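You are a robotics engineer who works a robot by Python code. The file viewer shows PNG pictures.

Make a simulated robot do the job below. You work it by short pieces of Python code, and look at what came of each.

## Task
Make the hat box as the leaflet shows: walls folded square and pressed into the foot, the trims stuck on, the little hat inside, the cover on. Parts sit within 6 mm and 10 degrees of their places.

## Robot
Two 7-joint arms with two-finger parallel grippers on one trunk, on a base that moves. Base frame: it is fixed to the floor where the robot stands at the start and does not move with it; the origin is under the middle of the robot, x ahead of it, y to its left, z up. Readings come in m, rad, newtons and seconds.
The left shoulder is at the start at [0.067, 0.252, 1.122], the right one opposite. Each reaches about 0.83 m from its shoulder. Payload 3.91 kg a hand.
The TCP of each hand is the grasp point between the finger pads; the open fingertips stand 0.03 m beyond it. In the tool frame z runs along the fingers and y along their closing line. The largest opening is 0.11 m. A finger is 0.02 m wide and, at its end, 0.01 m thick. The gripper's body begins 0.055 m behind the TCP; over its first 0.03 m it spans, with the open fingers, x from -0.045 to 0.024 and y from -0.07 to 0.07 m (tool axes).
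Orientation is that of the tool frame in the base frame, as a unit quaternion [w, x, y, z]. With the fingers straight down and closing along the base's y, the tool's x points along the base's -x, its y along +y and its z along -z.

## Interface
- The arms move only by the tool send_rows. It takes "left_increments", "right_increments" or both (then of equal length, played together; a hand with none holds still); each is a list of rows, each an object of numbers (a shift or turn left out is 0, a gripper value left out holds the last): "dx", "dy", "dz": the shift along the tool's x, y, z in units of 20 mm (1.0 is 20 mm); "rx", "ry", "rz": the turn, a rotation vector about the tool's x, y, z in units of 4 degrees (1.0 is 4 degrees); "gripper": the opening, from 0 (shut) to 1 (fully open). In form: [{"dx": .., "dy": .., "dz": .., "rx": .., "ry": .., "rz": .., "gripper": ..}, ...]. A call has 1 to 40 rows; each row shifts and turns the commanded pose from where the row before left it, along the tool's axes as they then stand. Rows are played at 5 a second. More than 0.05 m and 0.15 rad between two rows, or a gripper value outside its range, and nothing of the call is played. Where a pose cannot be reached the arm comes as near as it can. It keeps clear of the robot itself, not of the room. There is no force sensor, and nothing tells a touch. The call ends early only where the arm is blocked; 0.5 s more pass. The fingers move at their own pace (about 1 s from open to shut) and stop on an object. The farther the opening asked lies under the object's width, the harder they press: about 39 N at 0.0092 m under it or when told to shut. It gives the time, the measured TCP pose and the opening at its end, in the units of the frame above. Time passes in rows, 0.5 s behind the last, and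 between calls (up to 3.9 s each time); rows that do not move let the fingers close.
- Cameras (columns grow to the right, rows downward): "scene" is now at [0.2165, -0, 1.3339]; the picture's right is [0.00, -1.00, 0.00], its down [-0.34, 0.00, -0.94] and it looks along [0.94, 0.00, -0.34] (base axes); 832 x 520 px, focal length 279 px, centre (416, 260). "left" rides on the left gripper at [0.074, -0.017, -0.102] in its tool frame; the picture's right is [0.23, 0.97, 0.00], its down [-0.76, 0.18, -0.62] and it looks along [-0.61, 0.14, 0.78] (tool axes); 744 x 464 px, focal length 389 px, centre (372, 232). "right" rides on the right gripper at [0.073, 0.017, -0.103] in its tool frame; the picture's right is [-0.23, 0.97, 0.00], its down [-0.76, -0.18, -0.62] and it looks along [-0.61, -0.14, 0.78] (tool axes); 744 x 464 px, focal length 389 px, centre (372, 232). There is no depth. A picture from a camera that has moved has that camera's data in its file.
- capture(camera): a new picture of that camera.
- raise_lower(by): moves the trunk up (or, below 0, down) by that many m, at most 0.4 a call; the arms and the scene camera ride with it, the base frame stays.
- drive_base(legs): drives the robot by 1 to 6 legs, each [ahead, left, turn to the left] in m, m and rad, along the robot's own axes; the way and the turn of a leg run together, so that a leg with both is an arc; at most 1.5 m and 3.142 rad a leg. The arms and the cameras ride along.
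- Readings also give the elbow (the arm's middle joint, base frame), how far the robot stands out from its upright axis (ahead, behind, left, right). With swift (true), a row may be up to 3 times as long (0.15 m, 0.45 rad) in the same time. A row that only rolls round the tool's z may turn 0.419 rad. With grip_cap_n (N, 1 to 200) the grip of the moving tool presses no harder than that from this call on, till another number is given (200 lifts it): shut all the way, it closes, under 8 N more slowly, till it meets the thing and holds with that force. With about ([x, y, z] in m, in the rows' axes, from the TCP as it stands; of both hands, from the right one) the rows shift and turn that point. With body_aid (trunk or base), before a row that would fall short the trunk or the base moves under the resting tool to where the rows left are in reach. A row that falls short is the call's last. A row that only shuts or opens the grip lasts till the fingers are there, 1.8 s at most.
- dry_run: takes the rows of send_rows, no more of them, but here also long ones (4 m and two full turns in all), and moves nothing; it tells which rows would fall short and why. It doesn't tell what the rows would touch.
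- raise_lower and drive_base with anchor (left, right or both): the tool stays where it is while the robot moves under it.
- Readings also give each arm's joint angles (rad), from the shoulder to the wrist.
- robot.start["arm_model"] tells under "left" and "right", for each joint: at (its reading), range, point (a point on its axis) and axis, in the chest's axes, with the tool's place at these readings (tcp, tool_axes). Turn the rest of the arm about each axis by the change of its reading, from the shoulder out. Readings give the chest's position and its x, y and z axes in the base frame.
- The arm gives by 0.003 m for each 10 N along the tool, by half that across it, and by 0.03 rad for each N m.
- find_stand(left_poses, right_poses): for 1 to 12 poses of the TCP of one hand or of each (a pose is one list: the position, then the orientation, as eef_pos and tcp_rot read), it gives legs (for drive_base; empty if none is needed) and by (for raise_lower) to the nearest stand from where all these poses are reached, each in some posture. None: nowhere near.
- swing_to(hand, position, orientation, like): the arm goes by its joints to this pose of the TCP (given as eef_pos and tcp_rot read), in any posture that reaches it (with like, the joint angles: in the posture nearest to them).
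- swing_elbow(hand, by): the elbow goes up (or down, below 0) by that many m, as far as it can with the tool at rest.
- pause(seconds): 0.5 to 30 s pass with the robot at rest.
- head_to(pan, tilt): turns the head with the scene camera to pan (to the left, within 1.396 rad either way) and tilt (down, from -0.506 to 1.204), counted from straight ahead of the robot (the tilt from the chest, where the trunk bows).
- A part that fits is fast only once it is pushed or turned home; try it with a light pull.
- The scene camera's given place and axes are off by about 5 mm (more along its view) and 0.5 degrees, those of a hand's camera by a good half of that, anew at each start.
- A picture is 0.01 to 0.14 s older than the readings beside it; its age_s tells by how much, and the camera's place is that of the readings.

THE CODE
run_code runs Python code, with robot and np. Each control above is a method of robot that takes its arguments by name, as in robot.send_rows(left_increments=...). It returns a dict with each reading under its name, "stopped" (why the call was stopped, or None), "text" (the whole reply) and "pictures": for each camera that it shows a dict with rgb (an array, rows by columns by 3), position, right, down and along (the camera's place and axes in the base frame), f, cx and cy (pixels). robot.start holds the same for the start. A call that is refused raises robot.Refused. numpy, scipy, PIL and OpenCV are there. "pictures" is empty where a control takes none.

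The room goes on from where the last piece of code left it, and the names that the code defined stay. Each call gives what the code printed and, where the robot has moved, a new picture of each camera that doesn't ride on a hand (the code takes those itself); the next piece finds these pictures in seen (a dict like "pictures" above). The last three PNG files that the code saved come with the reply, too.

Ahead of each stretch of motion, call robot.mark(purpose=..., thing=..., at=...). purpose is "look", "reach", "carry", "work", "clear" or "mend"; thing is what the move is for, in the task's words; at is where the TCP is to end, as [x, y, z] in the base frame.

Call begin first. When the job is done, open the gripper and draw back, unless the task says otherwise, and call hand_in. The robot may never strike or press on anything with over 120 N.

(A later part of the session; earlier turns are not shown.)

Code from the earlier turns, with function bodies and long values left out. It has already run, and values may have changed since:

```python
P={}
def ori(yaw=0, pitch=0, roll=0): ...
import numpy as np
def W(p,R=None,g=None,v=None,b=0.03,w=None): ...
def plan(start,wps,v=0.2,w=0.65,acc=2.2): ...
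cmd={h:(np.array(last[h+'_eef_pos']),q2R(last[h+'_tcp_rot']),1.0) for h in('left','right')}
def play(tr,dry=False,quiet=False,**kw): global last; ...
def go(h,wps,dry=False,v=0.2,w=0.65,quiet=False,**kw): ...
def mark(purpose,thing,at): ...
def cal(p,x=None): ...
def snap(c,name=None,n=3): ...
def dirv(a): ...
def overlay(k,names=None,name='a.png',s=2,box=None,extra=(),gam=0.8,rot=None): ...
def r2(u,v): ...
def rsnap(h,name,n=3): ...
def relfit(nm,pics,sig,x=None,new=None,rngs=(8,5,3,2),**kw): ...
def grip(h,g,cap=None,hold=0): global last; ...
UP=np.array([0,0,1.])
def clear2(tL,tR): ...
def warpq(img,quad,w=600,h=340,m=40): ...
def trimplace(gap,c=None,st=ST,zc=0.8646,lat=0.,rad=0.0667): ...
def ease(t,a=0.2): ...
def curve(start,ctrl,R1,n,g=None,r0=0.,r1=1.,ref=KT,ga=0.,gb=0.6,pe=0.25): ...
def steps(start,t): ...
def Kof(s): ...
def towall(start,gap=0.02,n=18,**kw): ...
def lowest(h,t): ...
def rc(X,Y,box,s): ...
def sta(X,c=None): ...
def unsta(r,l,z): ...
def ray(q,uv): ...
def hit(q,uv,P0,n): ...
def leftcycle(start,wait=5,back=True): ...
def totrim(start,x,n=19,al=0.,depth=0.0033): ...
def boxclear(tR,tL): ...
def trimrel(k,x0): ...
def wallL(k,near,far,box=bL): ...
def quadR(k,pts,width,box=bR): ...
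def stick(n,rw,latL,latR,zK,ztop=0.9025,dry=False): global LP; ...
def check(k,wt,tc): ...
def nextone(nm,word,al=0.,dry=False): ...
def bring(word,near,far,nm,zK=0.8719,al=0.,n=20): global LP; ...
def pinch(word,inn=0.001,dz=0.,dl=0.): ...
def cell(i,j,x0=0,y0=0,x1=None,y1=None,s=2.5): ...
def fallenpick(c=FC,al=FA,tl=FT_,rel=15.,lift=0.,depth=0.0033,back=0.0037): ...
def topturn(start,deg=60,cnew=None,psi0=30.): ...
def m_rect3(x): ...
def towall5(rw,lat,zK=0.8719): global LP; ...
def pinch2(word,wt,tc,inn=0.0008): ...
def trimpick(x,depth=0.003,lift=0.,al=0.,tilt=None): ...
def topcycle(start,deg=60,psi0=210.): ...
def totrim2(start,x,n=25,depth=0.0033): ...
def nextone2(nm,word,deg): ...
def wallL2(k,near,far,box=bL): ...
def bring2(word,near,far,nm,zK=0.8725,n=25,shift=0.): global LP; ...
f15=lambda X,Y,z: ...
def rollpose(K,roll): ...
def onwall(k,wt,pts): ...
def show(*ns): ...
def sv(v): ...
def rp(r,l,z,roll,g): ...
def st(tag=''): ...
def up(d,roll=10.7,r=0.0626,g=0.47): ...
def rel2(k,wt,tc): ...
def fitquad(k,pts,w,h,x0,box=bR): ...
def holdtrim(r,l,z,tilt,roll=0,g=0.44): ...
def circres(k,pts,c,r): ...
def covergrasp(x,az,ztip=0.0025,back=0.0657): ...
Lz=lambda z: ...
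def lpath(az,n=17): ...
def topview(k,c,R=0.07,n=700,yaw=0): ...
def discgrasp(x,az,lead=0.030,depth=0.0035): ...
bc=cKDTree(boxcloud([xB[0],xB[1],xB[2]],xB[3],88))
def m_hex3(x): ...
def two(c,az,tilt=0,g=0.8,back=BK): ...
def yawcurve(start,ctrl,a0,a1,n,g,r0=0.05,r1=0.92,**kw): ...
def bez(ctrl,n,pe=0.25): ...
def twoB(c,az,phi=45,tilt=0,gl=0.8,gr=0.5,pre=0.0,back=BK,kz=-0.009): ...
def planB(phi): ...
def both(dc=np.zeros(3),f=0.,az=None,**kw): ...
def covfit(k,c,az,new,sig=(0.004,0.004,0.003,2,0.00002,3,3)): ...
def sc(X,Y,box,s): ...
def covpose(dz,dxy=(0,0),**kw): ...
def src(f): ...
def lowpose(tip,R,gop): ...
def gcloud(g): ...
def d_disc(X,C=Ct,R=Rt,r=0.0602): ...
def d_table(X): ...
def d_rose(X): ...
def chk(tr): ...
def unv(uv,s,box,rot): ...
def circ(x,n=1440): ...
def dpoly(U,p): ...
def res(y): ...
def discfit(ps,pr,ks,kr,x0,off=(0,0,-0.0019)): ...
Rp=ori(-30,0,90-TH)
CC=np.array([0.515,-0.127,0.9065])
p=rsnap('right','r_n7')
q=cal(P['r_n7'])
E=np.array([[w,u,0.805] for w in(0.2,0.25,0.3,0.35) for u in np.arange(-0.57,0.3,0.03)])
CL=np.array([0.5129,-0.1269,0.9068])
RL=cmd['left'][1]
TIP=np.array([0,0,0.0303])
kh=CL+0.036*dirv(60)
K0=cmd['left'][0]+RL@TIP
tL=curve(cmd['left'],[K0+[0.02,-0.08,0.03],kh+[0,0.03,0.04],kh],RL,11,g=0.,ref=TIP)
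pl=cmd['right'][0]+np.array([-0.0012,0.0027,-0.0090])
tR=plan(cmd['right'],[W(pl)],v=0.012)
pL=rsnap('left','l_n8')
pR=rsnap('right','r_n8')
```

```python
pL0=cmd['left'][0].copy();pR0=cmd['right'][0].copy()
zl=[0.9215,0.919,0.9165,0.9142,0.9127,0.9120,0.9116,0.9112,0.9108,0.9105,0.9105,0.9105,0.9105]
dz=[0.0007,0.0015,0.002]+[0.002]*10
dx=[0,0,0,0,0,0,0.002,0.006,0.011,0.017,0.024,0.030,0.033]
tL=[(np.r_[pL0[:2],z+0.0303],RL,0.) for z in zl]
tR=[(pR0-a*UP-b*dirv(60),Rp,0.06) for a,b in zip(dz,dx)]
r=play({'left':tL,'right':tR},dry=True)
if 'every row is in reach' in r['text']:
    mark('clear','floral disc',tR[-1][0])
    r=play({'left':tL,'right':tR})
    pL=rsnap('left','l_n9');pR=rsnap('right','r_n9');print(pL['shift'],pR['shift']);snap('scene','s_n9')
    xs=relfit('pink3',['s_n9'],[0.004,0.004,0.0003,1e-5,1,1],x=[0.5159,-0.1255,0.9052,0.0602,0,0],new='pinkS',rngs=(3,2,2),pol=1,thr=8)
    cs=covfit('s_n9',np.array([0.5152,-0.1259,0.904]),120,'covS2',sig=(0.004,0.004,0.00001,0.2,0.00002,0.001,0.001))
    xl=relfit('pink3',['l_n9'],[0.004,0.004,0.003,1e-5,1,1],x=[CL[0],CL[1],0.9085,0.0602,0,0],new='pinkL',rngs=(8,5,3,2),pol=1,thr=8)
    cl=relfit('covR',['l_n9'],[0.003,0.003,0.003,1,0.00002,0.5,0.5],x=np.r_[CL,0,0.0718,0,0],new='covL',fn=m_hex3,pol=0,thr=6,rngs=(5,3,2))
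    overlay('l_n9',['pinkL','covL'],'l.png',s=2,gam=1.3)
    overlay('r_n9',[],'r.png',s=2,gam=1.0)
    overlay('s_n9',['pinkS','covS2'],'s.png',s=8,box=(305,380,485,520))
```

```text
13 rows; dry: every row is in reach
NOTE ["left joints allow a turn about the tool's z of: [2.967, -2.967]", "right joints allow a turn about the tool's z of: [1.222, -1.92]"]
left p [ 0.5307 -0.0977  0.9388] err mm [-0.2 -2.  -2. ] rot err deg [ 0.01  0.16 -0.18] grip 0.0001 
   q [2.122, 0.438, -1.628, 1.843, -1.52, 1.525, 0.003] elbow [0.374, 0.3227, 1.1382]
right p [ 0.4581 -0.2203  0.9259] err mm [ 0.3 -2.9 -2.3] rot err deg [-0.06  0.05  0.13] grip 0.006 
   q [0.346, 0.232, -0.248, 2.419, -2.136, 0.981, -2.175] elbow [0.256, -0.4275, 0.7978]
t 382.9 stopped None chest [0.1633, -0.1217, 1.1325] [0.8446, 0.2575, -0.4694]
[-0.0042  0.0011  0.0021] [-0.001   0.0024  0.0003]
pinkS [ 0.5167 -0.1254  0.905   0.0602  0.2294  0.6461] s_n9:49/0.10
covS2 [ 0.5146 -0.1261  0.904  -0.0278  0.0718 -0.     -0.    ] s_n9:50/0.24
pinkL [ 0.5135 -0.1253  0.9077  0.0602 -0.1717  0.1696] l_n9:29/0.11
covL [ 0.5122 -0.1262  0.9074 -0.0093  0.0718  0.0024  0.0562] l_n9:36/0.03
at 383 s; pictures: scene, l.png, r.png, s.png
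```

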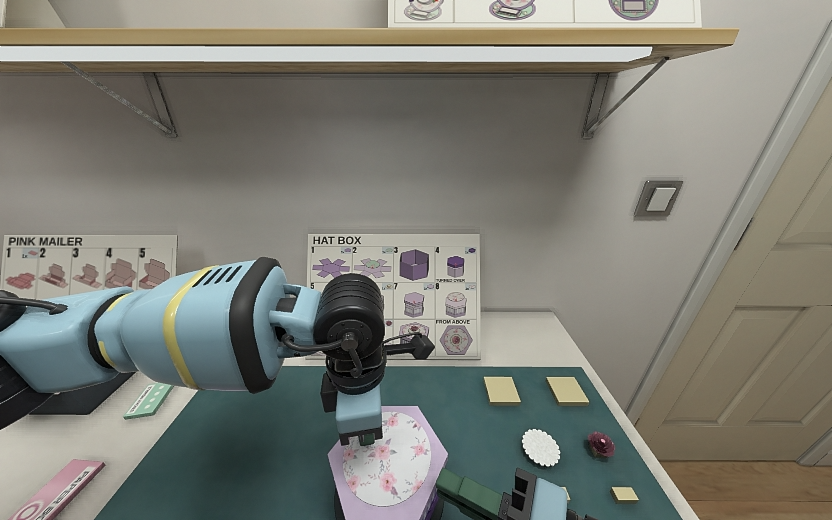

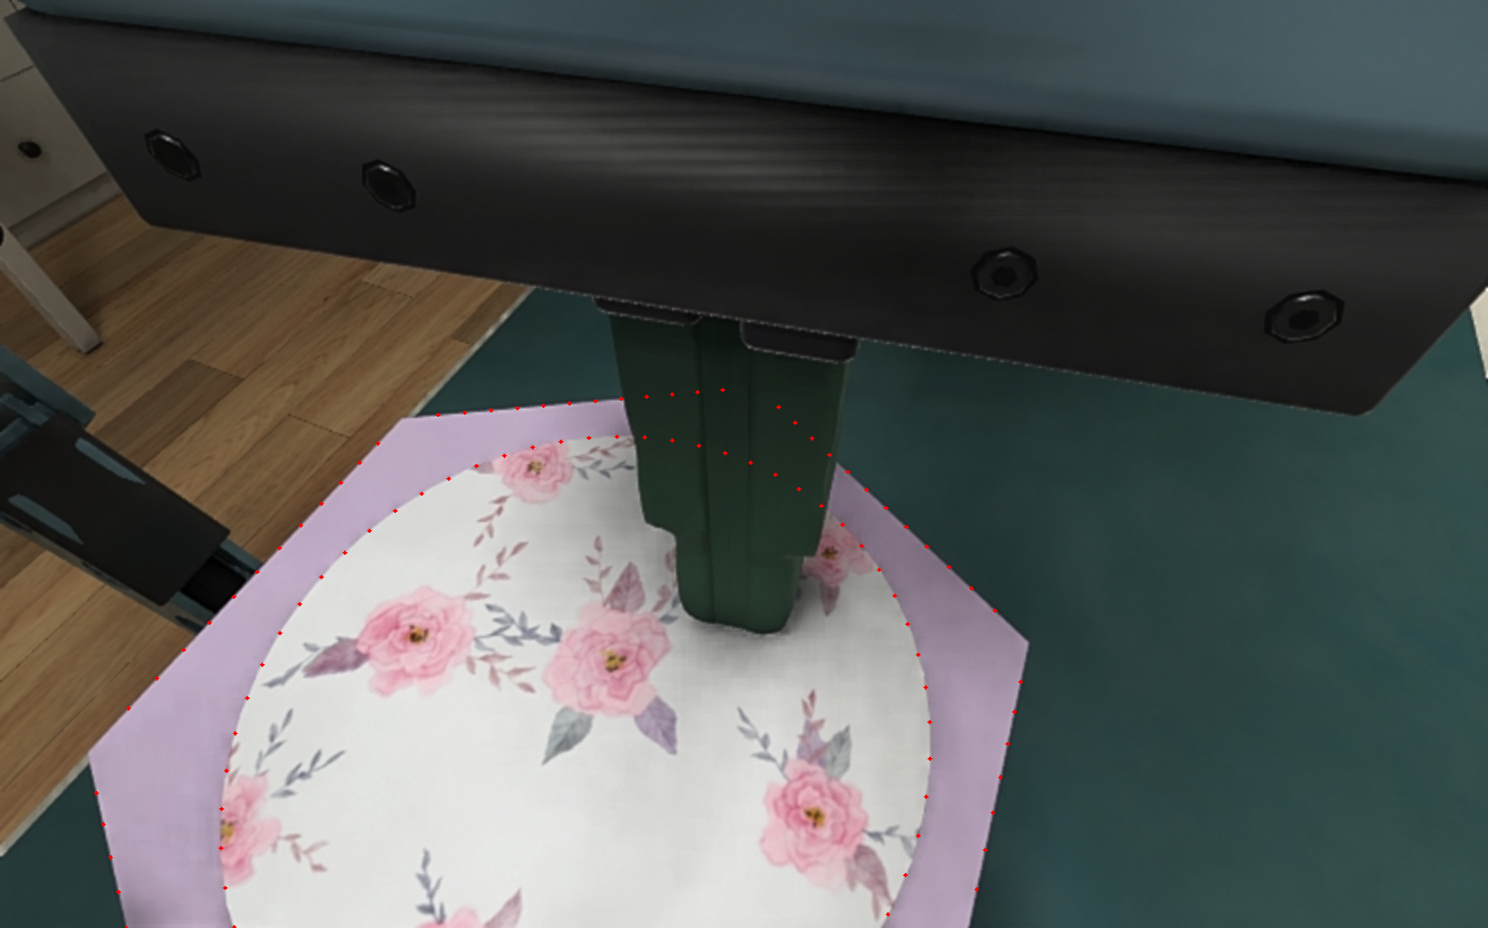

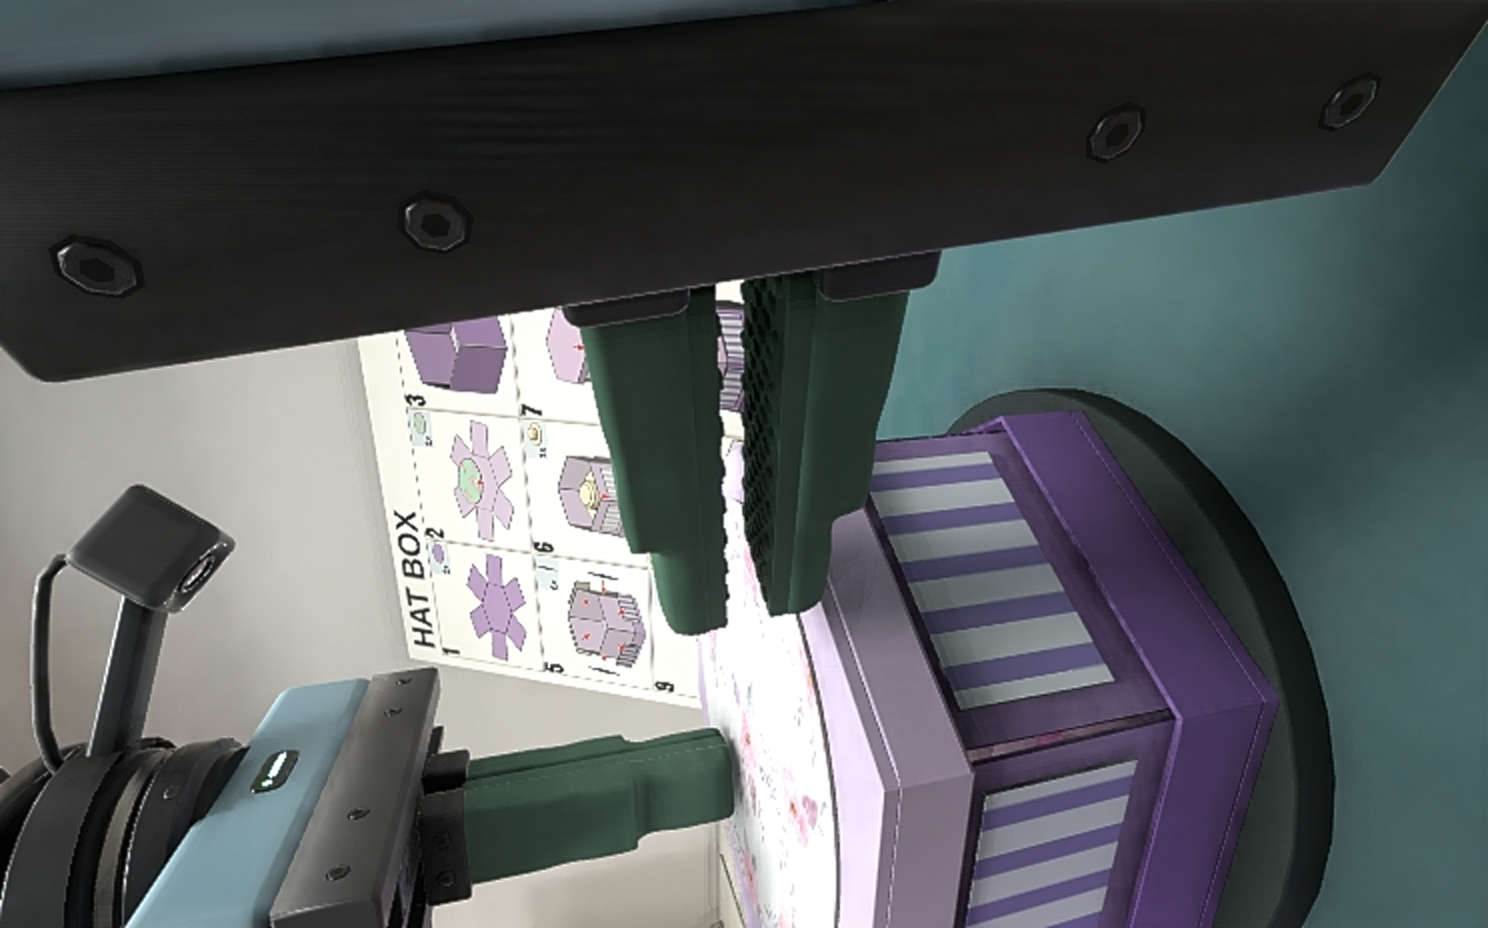

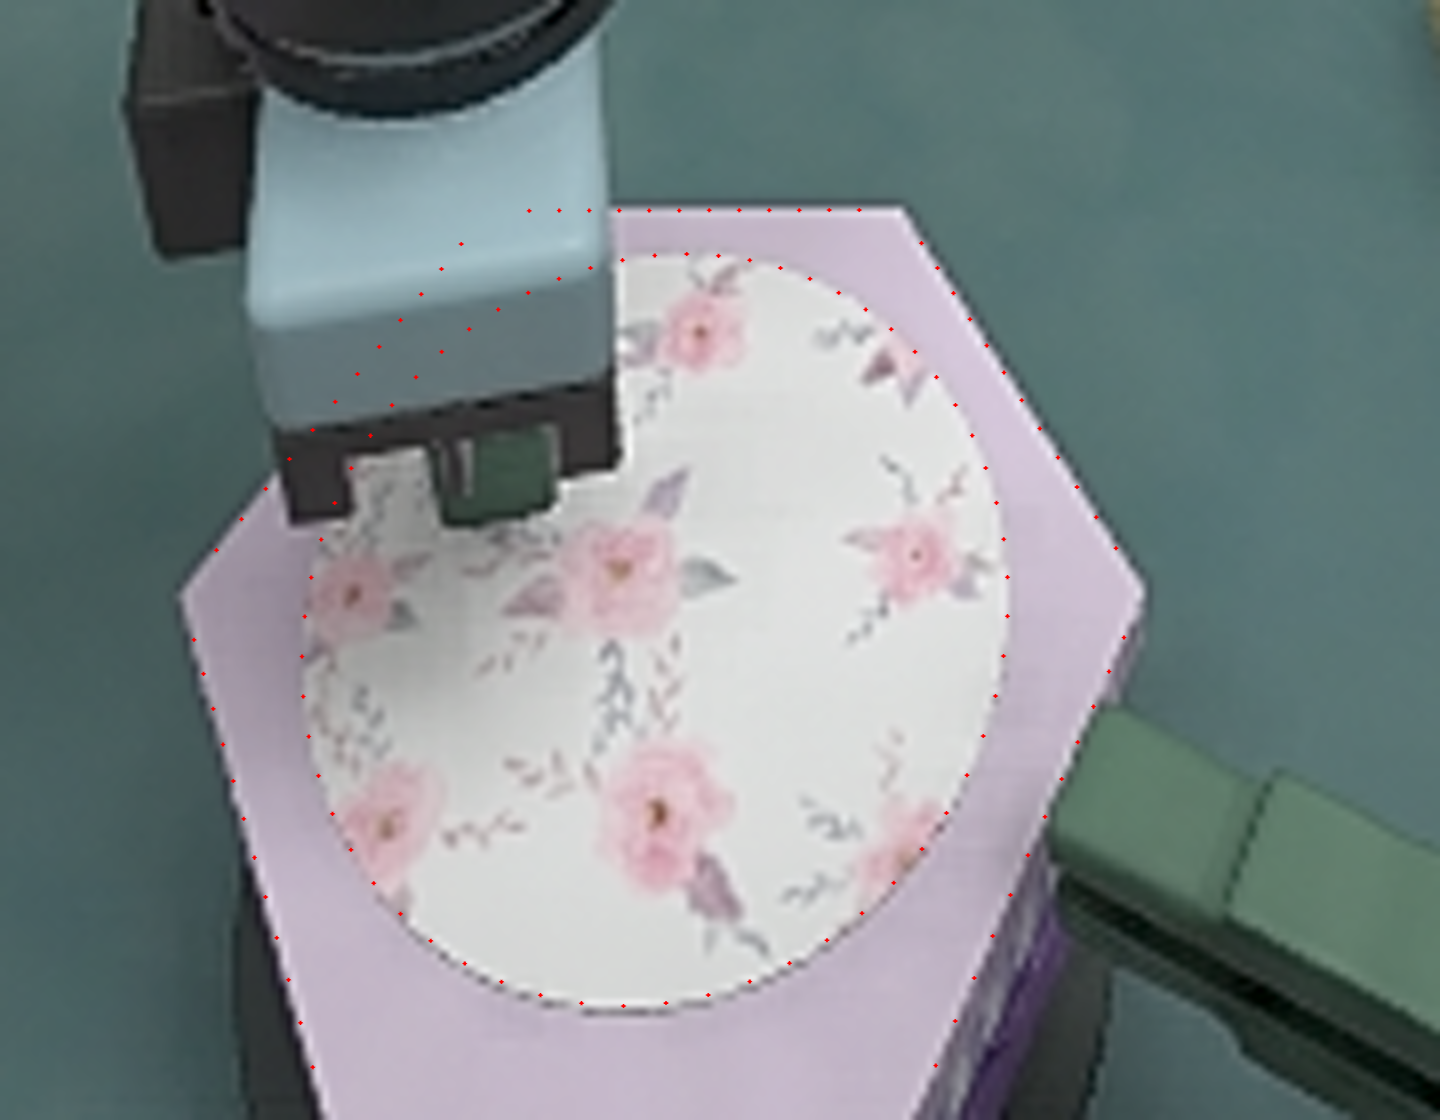

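```python
pc=np.array([0.5135,-0.1255,0.9083])
pL0=cmd['left'][0].copy()
def lp(xy,z): return (np.r_[xy[:2],z+0.0303],RL,0.)
tL=[lp(pL0+(pc-pL0)*s,z) for s,z in[(0.1,0.912),(0.35,0.9135),(0.65,0.9135),(0.9,0.912),(1,0.910),(1,0.9082),(1,0.9065),(1,0.9051)]]
tL+=[tL[-1]]*7
RD_=ori(-30);DO=np.array([0.5705,-0.3777,0.8214+0.0019])
K0=cmd['right'][0]+cmd['right'][1]@TIP;K1=DO+0.028*UP
tR=curve(cmd['right'],[K0+[-0.005,-0.06,0.025],K1+[-0.01,0.01,0.07],K1],RD_,15,g=0.078/0.11,r0=0.0,r1=0.92,ref=TIP,ga=0.2,gb=0.7)
for p,R,g in tR:
    F,B=gcloud(g);F=p+F@R.T;B=p+B@R.T
    print(p.round(3),'low %.3f'%np.r_[F,B][:,2].min(),'box %.3f'%bc.query(np.r_[F,B])[0].min(),'rose %.3f'%d_rose(np.r_[F,B]))
print(clear2(tL,tR),steps(cmd['right'],tR))
r=play({'left':tL,'right':tR},dry=True)
```

```text
[ 0.458 -0.221  0.931] low 0.885 box 0.017 rose 0.184
[ 0.458 -0.229  0.936] low 0.896 box 0.025 rose 0.182
[ 0.461 -0.241  0.943] low 0.910 box 0.038 rose 0.179
[ 0.468 -0.258  0.948] low 0.917 box 0.051 rose 0.172
[ 0.477 -0.276  0.95 ] low 0.914 box 0.061 rose 0.161
[ 0.488 -0.293  0.951] low 0.910 box 0.068 rose 0.150
[ 0.5   -0.311  0.949] low 0.905 box 0.076 rose 0.141
[ 0.514 -0.327  0.945] low 0.899 box 0.085 rose 0.132
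[ 0.527 -0.342  0.939] low 0.893 box 0.096 rose 0.116
[ 0.54  -0.355  0.93 ] low 0.886 box 0.107 rose 0.092
[ 0.551 -0.365  0.919] low 0.878 box 0.120 rose 0.073
[ 0.561 -0.372  0.906] low 0.871 box 0.129 rose 0.058
[ 0.567 -0.375  0.894] low 0.863 box 0.115 rose 0.048
[ 0.57  -0.377  0.886] low 0.856 box 0.109 rose 0.042
[ 0.57  -0.378  0.882] low 0.851 box 0.107 rose 0.039
[80 78 79 70 63 64 67 70 75 83 76 69 61 58 59] (np.float64(0.0214), 0.117)
15 rows; dry: every row is in reach
at 383 s; pictures: scene
```

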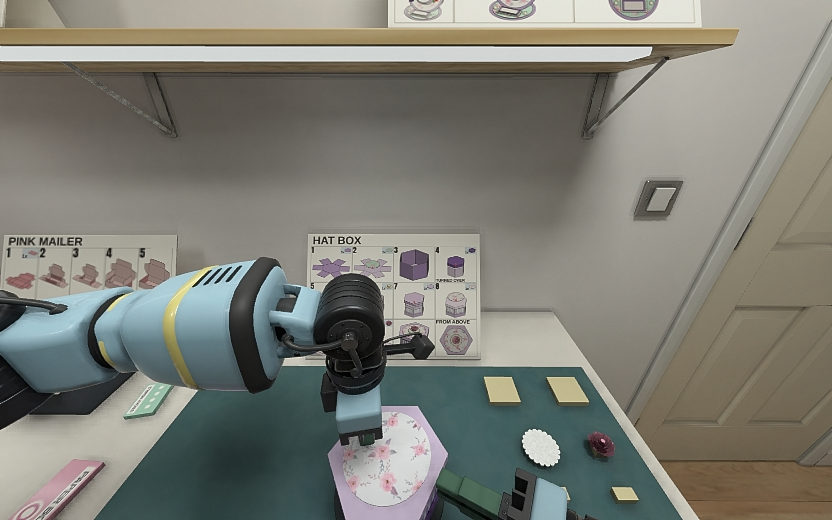

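```python
mark('work','floral disc: press onto the cover',tL[-1][0])
r=play({'left':tL[:13]})
pL=rsnap('left','l_n10');print(pL['shift'])
xl=relfit('pink3',['l_n10'],[0.004,0.004,0.003,1e-5,1,1],x=[CL[0],CL[1],0.9055,0.0602,0,0],new='pinkL',rngs=(8,5,3,2),pol=1,thr=8)
cl=relfit('covR',['l_n10'],[0.003,0.003,0.003,1,0.00002,0.5,0.5],x=np.r_[CL[:2],0.9045,0,0.0718,0,0],new='covL',fn=m_hex3,pol=0,thr=6,rngs=(5,3,2))
overlay('l_n10',['pinkL','covL'],'l.png',s=2,gam=1.3)
```

```text
NOTE ["left joints allow a turn about the tool's z of: [2.967, -2.967]"]
left p [ 0.5159 -0.125   0.9366] err mm [2.4 0.5 1.2] rot err deg [-0.09 -0.08 -0.09] grip 0.0001 
   q [2.115, 0.363, -1.623, 1.852, -1.529, 1.524, 0.087] elbow [0.3875, 0.3023, 1.1386]
t 385.6 stopped None chest [0.163, -0.1217, 1.1326] [0.8447, 0.2576, -0.4691]
[-0.0024  0.0006 -0.0008]
pinkL [ 0.5135 -0.126   0.9041  0.0602  0.1588  0.0929] l_n10:40/0.11
covL [ 0.5121 -0.1269  0.9038 -0.0632  0.0718  0.1075  0.1094] l_n10:42/0.03
at 386 s; pictures: scene, l.png
```

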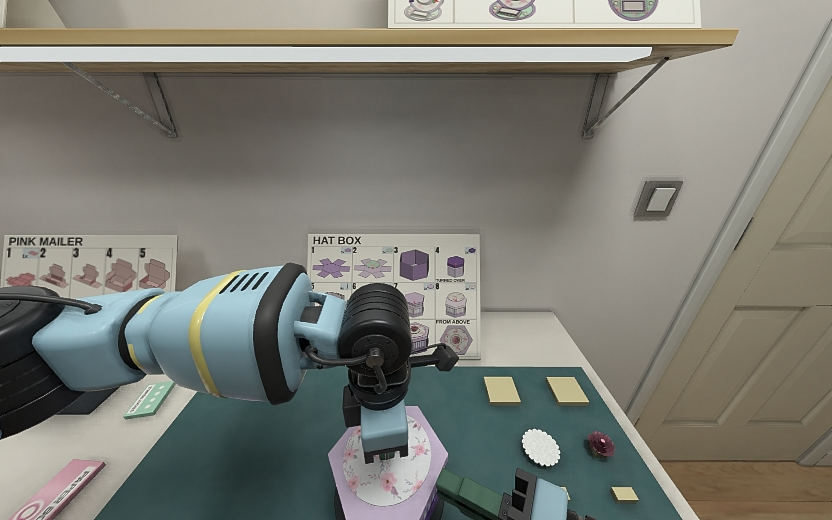

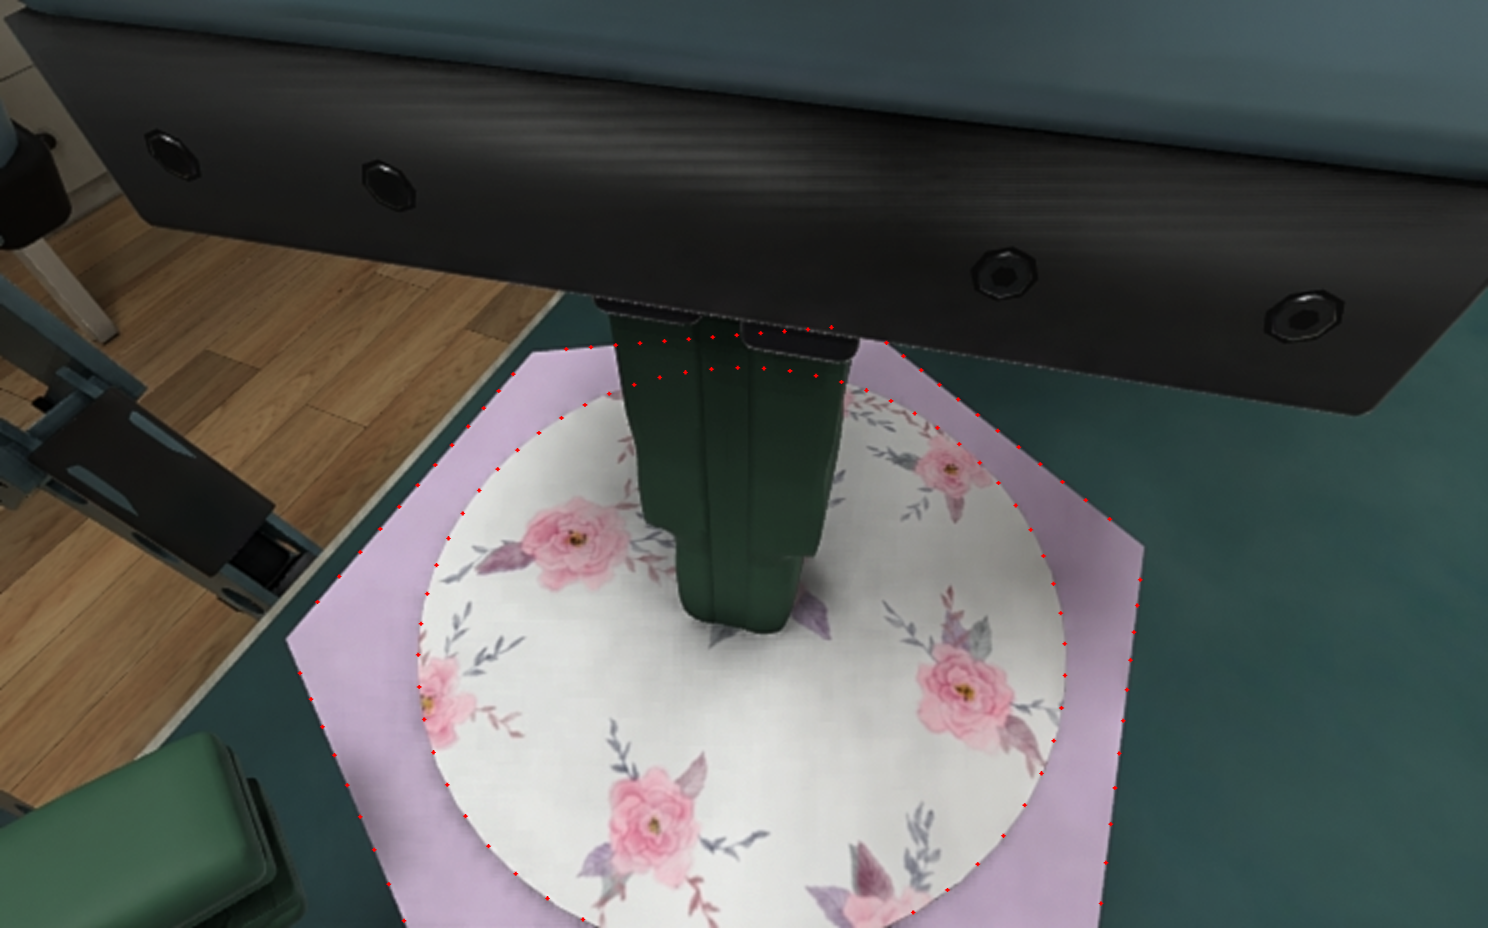

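```python
K0L=cmd['left'][0]+RL@TIP
tL=curve(cmd['left'],[K0L+[0,0,0.07],K0L+[-0.02,0.15,0.09],np.array([0.46,0.15,0.97])],RL,15,g=0.8,ref=TIP,ga=0.2,gb=0.8)
print(clear2(tL,tR),steps(cmd['left'],tL))
r=play({'left':tL,'right':tR},dry=True)
if 'every row is in reach' in r['text']:
    mark('reach','doily',DO+UP*(0.0303-0.004))
    r=play({'left':tL,'right':tR})
    pR=rsnap('right','r_d1');print(pR['shift']);snap('scene','s_d1')
    xd=relfit('doily',['r_d1'],[0.005,0.005,0.0005,0.002],x=[DO[0],DO[1],DO[2],0.0298],new='doR')
    overlay('r_d1',['doR'],'r.png',s=2,gam=1.2)
    overlay('s_d1',[],'s.png',s=8,box=(305,380,485,520))
```

```text
[ 60  68  75  86 102 121 149 182 205 235 266 293 313 329 339] (np.float64(0.0324), 0.0)
15 rows; dry: every row is in reach
NOTE ["left joints allow a turn about the tool's z of: [2.618, -3.316]", "right joints allow a turn about the tool's z of: [4.712, -1.396]"]
left p [0.4623 0.1501 0.9982] err mm [ 2.3  0.1 -2.1] rot err deg [ 0.    0.   -0.09] grip 0.0883 
   q [2.206, 1.232, -1.508, 2.229, -1.407, 1.698, -0.391] elbow [0.1472, 0.4547, 1.1463]
right p [ 0.5711 -0.381   0.8808] err mm [ 0.6 -3.3 -0.8] rot err deg [-0.09 -0.21  0.14] grip 0.0778 
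   q [1.522, 0.696, -1.011, 1.834, -1.929, 1.85, -1.649] elbow [0.5402, -0.4726, 0.9954]
t 389.1 stopped None chest [0.1636, -0.1216, 1.132] [0.8442, 0.2574, -0.4702]
[-0.0009  0.0027  0.0004]
doR [ 0.5694 -0.3747  0.8233  0.0291] r_d1:55/0.42
at 389 s; pictures: scene, r.png, s.png
```

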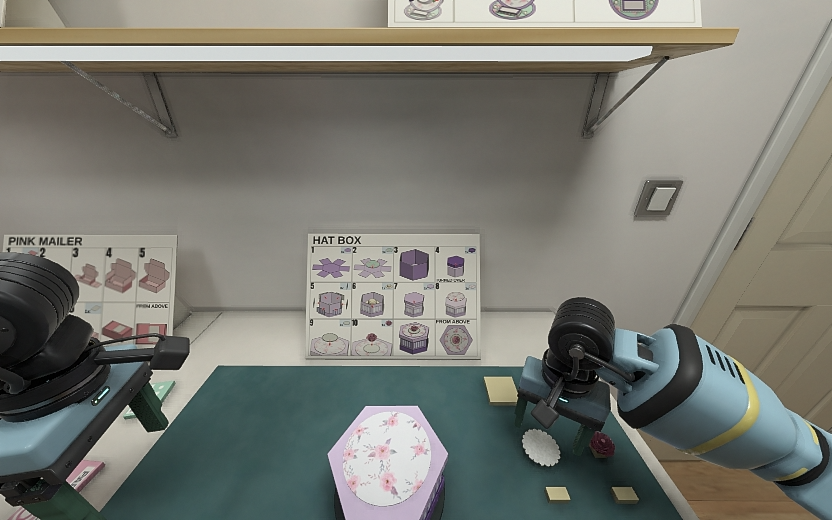

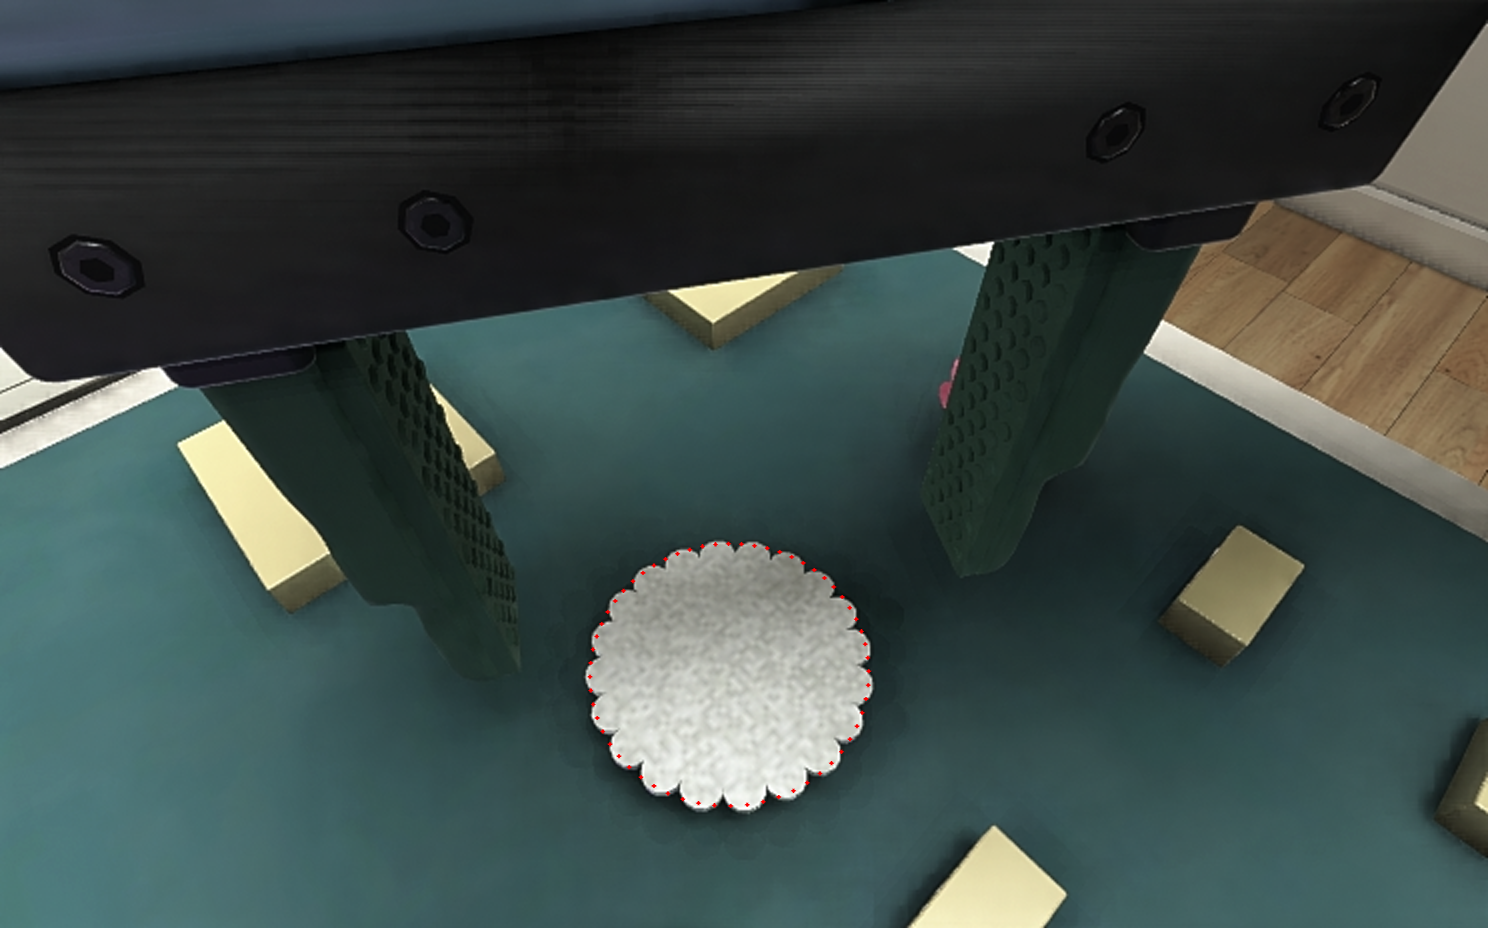

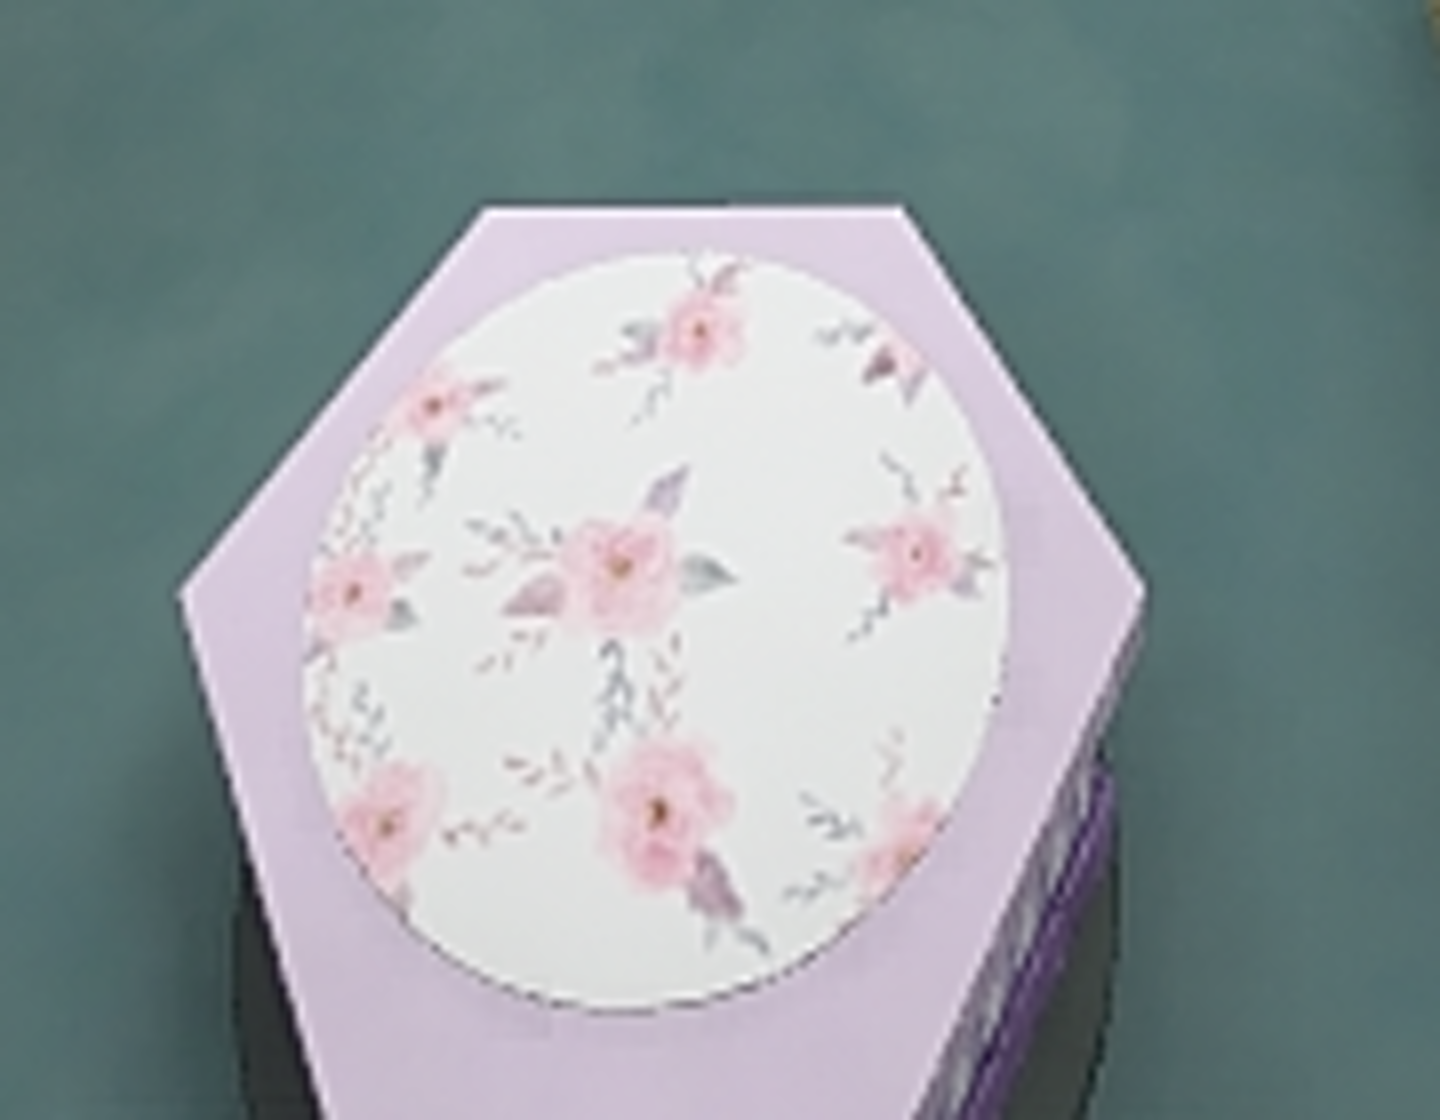

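```python
pd=np.array([0.5696,-0.3748,0.8190+0.0303])
mark('reach','doily',pd)
r=go('right',[W(pd,RD_,0.070/0.11)],v=0.06)
pR=rsnap('right','r_d2');print(pR['shift'])
xd=relfit('doily',['r_d1','r_d2'],[0.005,0.005,0.003,0.002],x=[0.5694,-0.3747,0.8228,0.0291],new='doR')
xd2=relfit('doily',['r_d2'],[0.005,0.005,0.003,0.00001],x=xd,new='doR2')
overlay('r_d2',['doR'],'r.png',s=4,box=(190,30,560,300),gam=1.0)
print(RD_.T@(xd[:3]-pd))
```

```text
NOTE ["right joints allow a turn about the tool's z of: [4.712, -1.396]"]
right p [ 0.5707 -0.3783  0.8468] err mm [ 1.1 -3.5 -2.5] rot err deg [-0.16  0.2   0.14] grip 0.0739 
   q [1.508, 0.703, -1.094, 1.808, -1.953, 1.759, -1.653] elbow [0.5365, -0.4715, 0.9916]
t 390.7 stopped None chest [0.1633, -0.1216, 1.1327] [0.8447, 0.2575, -0.4692]
[-0.0018  0.0021  0.0018]
doR [ 0.5676 -0.3735  0.8275  0.0284] r_d1:51/0.54 r_d2:46/0.99
doR2 [ 0.5674 -0.3736  0.8272  0.0284] r_d2:51/0.59
[0.0024 0.0002 0.0218]
at 391 s; pictures: scene, r.png
```

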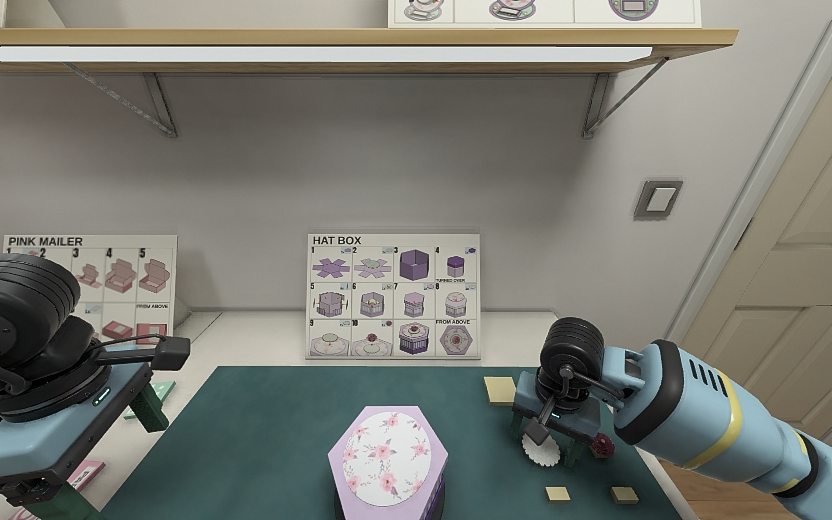

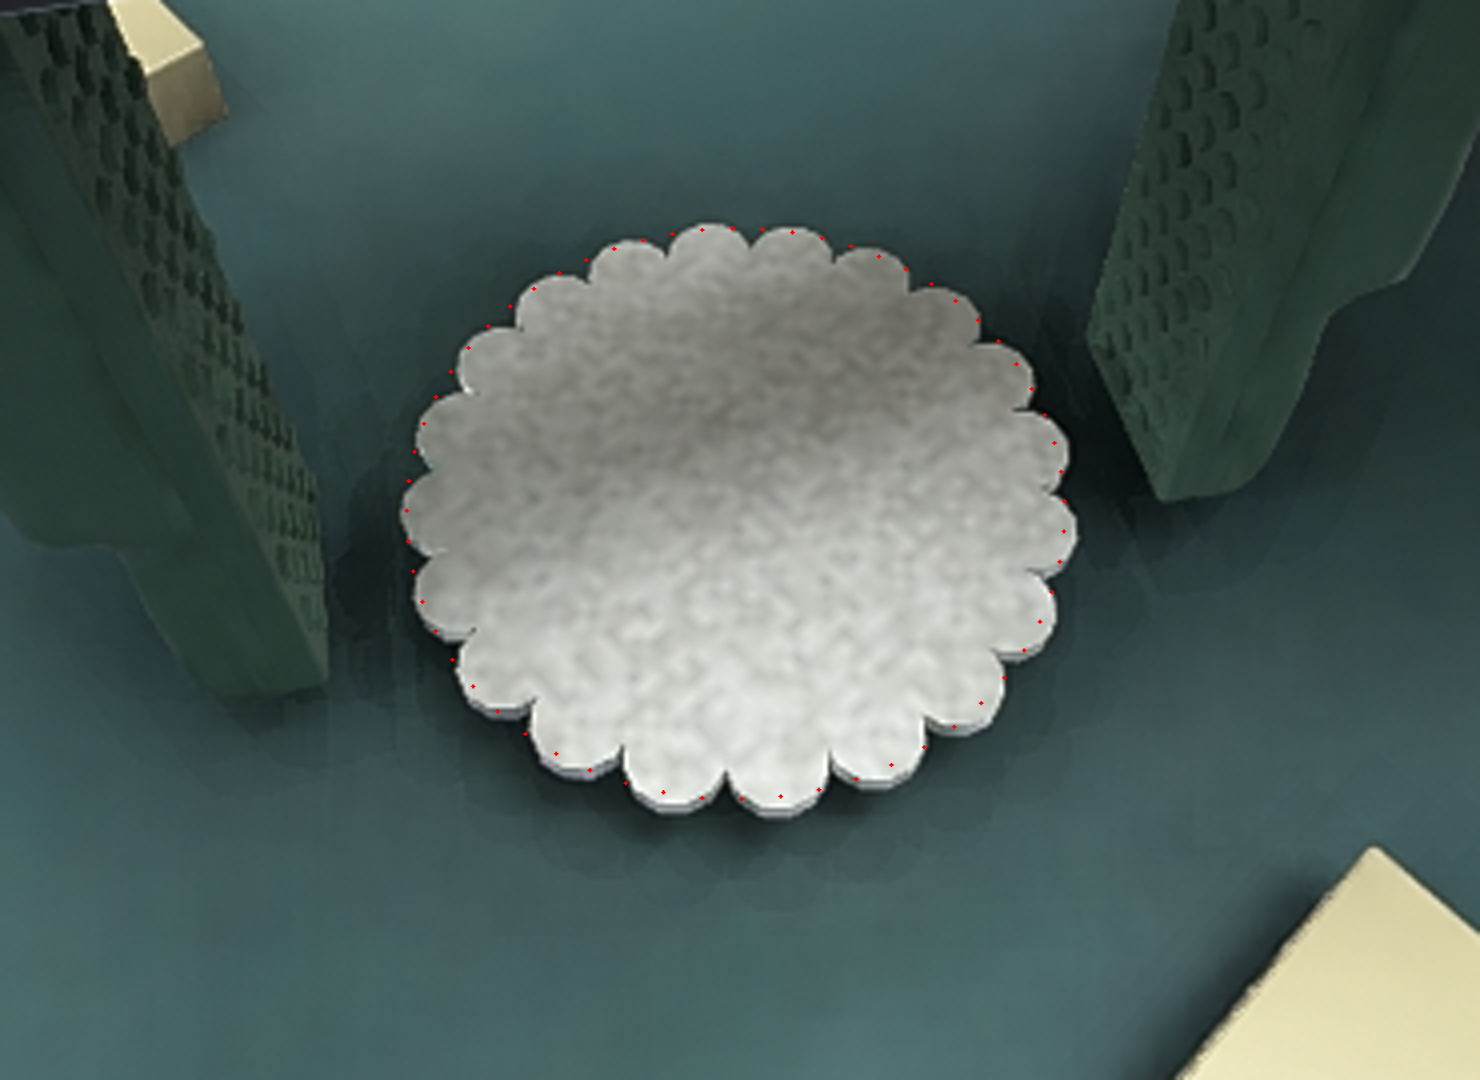

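```python
mark('reach','doily',pd)
grip('right',0.,cap=9,hold=1)
pR=rsnap('right','r_d3');print(pR['shift'])
overlay('r_d3',[],'r.png',s=4,box=(190,30,560,300),gam=1.0)
def notchfit(k,uvs,z):
    q=cal(P[k]);X=np.array([hit(q,a,np.array([0,0,z]),UP) for a in uvs])
    A=np.c_[2*X[:,0],2*X[:,1],np.ones(len(X))];s=np.linalg.lstsq(A,(X[:,:2]**2).sum(1),rcond=None)[0]
    r=np.sqrt(s[2]+s[0]**2+s[1]**2);return s[:2],r,(np.hypot(X[:,0]-s[0],X[:,1]-s[1])-r).std()
N=[unv(a,4,(190,30,560,300),True) for a in[(751,252),(833,263),(908,292),(975,343),(1014,410),(1045,492),(1030,573),(993,650),(925,716),(829,748),(727,770),(624,745),(535,698),(475,628),(442,552),(432,468),(470,393),(515,330),(590,283),(667,260)]]
O=[unv(a,4,(190,30,560,300),True) for a in[(710,224),(795,227),(872,248),(960,292),(1025,355),(1068,448),(1076,535),(1050,632),(990,712),(885,780),(778,808),(668,805),(555,760),(465,688),(416,600),(402,510),(419,422),(463,345),(533,283),(620,241)]]
for z in(0.8215,0.8225,0.8235,0.8255): print(z,notchfit('r_d2',N,z),notchfit('r_d2',O,z))
```

```text
right grip 0.0591 t 392.5 None
[-0.0018  0.0022  0.0018]
0.8215 (array([ 0.57  , -0.3761]), np.float64(0.027260753595873002), np.float64(0.0003851179390440312)) (array([ 0.57  , -0.3762]), np.float64(0.03063928112658553), np.float64(0.00011294502325526811))
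0.8225 (array([ 0.5696, -0.3757]), np.float64(0.027038305674182722), np.float64(0.00038197537422668935)) (array([ 0.5696, -0.3758]), np.float64(0.030389264398882388), np.float64(0.00011202339115144826))
0.8235 (array([ 0.5691, -0.3752]), np.float64(0.02681585775249477), np.float64(0.0003788328094093601)) (array([ 0.5691, -0.3754]), np.float64(0.03013924767118774), np.float64(0.00011110175904765274))
0.8255 (array([ 0.5682, -0.3744]), np.float64(0.026370961909126626), np.float64(0.00037254767977468065)) (array([ 0.5682, -0.3745]), np.float64(0.029639214215795746), np.float64(0.0001092584948400235))
at 393 s; pictures: scene, r.png
```

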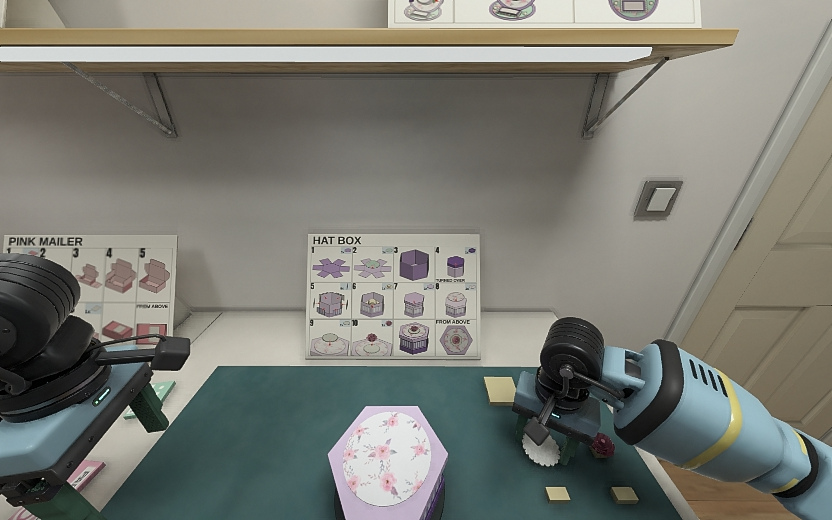

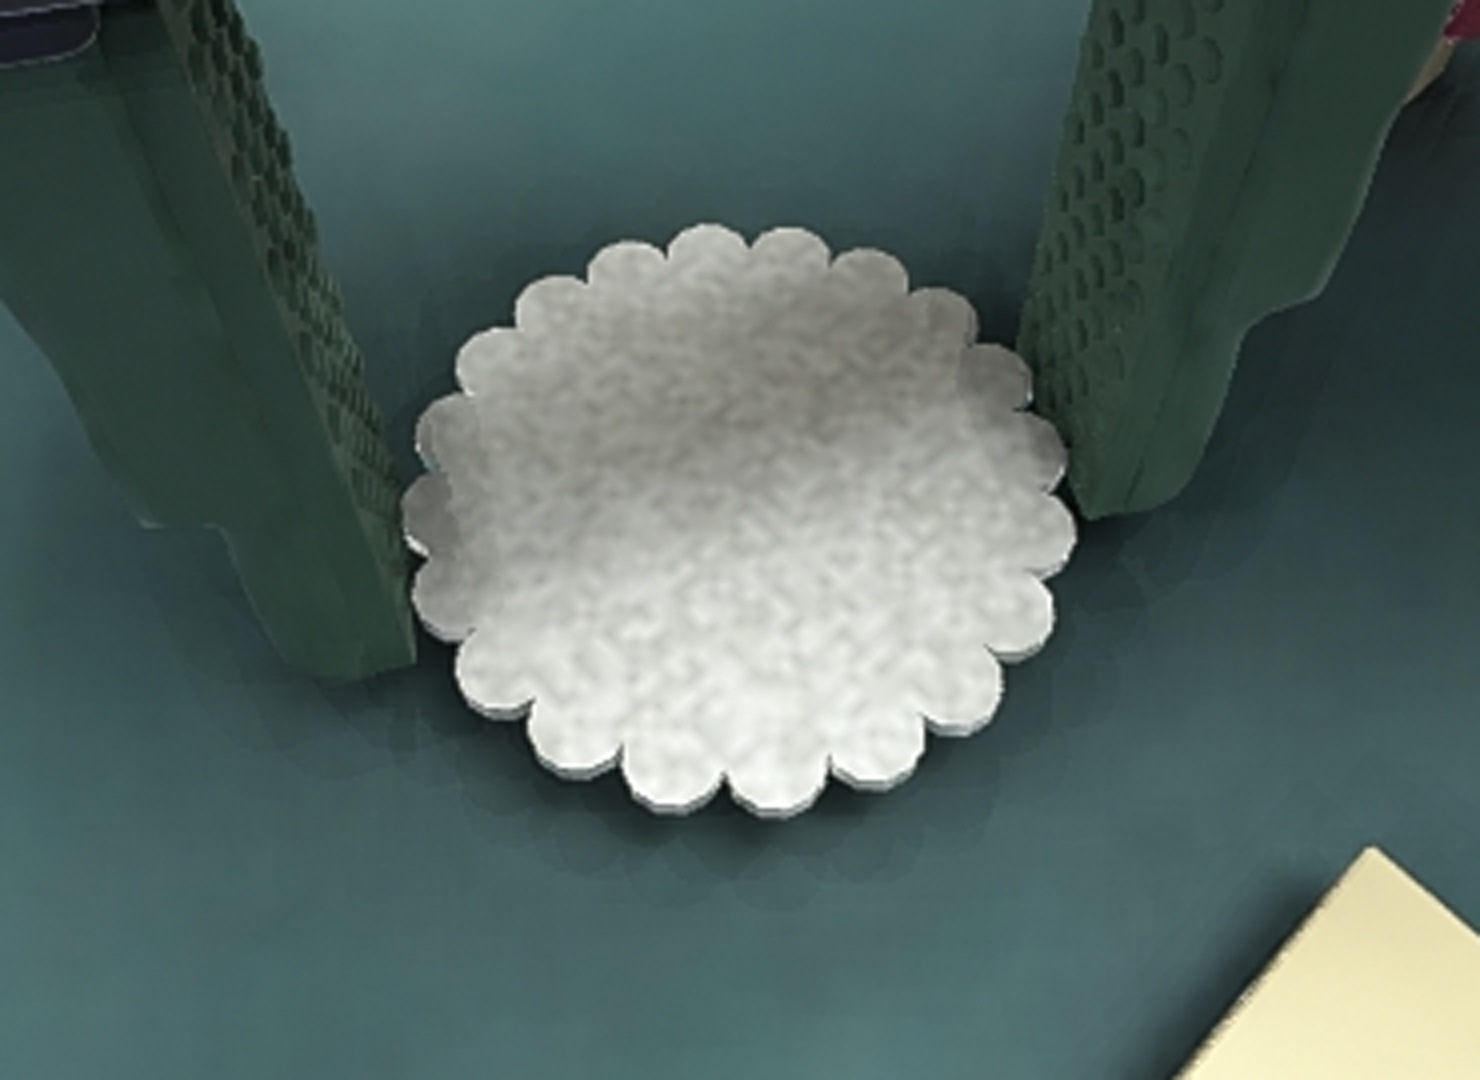

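```python
K0=pd+RD_@TIP;K1=np.array([0.5155,-0.1255,0.9075+0.012])
t5=curve(cmd['right'],[K0+[0,0,0.09],K0+[-0.02,0.10,0.16],K1+[0.005,-0.04,0.05],K1],RD_,14,g=0.,ref=TIP)
for p,R,g in t5:
    F,B=gcloud(0.55);F=p+F@R.T;B=p+B@R.T
    print((p+R@TIP).round(3),'box %.3f'%bc.query(np.r_[F,B])[0].min())
print(steps(cmd['right'],t5))
r=play({'right':t5},dry=True)
if 'every row is in reach' in r['text'] and steps(cmd['right'],t5)[0]<0.049:
    mark('carry','doily',t5[-1][0]-0.011*UP)
    r=play({'right':t5})
    pR=rsnap('right','r_d4');print(pR['shift']);snap('scene','s_d4')
    xl=relfit('pink3',['r_d4'],[0.004,0.004,0.003,1e-5,0.5,0.5],x=[0.516,-0.125,0.9075,0.0602,0,0],new='pinkR',rngs=(8,5,3,2),pol=1,thr=8)
    cl=relfit('covR',['r_d4'],[0.003,0.003,0.003,1,0.00002,0.5,0.5],x=np.r_[xl[0]-0.0014,xl[1]-0.0009,0.9065,0,0.0718,0,0],new='covR',fn=m_hex3,pol=0,thr=6,rngs=(5,3,2))
    overlay('r_d4',['pinkR','covR'],'r.png',s=2,gam=1.4)
    overlay('s_d4',[],'s.png',s=8,box=(305,380,485,520),gam=1.4)
```

```text
[ 0.57  -0.374  0.827] box 0.092
[ 0.569 -0.372  0.844] box 0.098
[ 0.567 -0.363  0.868] box 0.107
[ 0.564 -0.346  0.894] box 0.116
[ 0.559 -0.324  0.916] box 0.097
[ 0.553 -0.298  0.933] box 0.076
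[ 0.546 -0.269  0.945] box 0.059
[ 0.54  -0.239  0.953] box 0.050
[ 0.533 -0.21   0.955] box 0.051
[ 0.526 -0.182  0.951] box 0.047
[ 0.521 -0.157  0.943] box 0.039
[ 0.518 -0.139  0.933] box 0.034
[ 0.516 -0.129  0.924] box 0.033
[ 0.516 -0.126  0.92 ] box 0.030
(np.float64(0.032), 0.0)
14 rows; dry: every row is in reach
NOTE ["right joints allow a turn about the tool's z of: [4.014, -1.745]"]
right p [ 0.516  -0.1285  0.9475] err mm [ 0.5 -3.  -2.3] rot err deg [-0.21  0.09  0.14] grip 0.0591 
   q [2.012, 0.136, -1.468, 1.663, -1.607, 1.674, -1.098] elbow [0.5767, -0.2769, 1.1098]
t 395.8 stopped None chest [0.1633, -0.1215, 1.1295] [0.8437, 0.2573, -0.4712]
[-0.0012  0.0029  0.0013]
pinkR [ 0.5149 -0.1241  0.9074  0.0602 -0.0669 -0.2424] r_d4:33/0.10
covR [ 0.513  -0.1243  0.9072  0.0931  0.0718  0.0676 -0.1504] r_d4:41/0.04
at 396 s; pictures: scene, r.png, s.png
```

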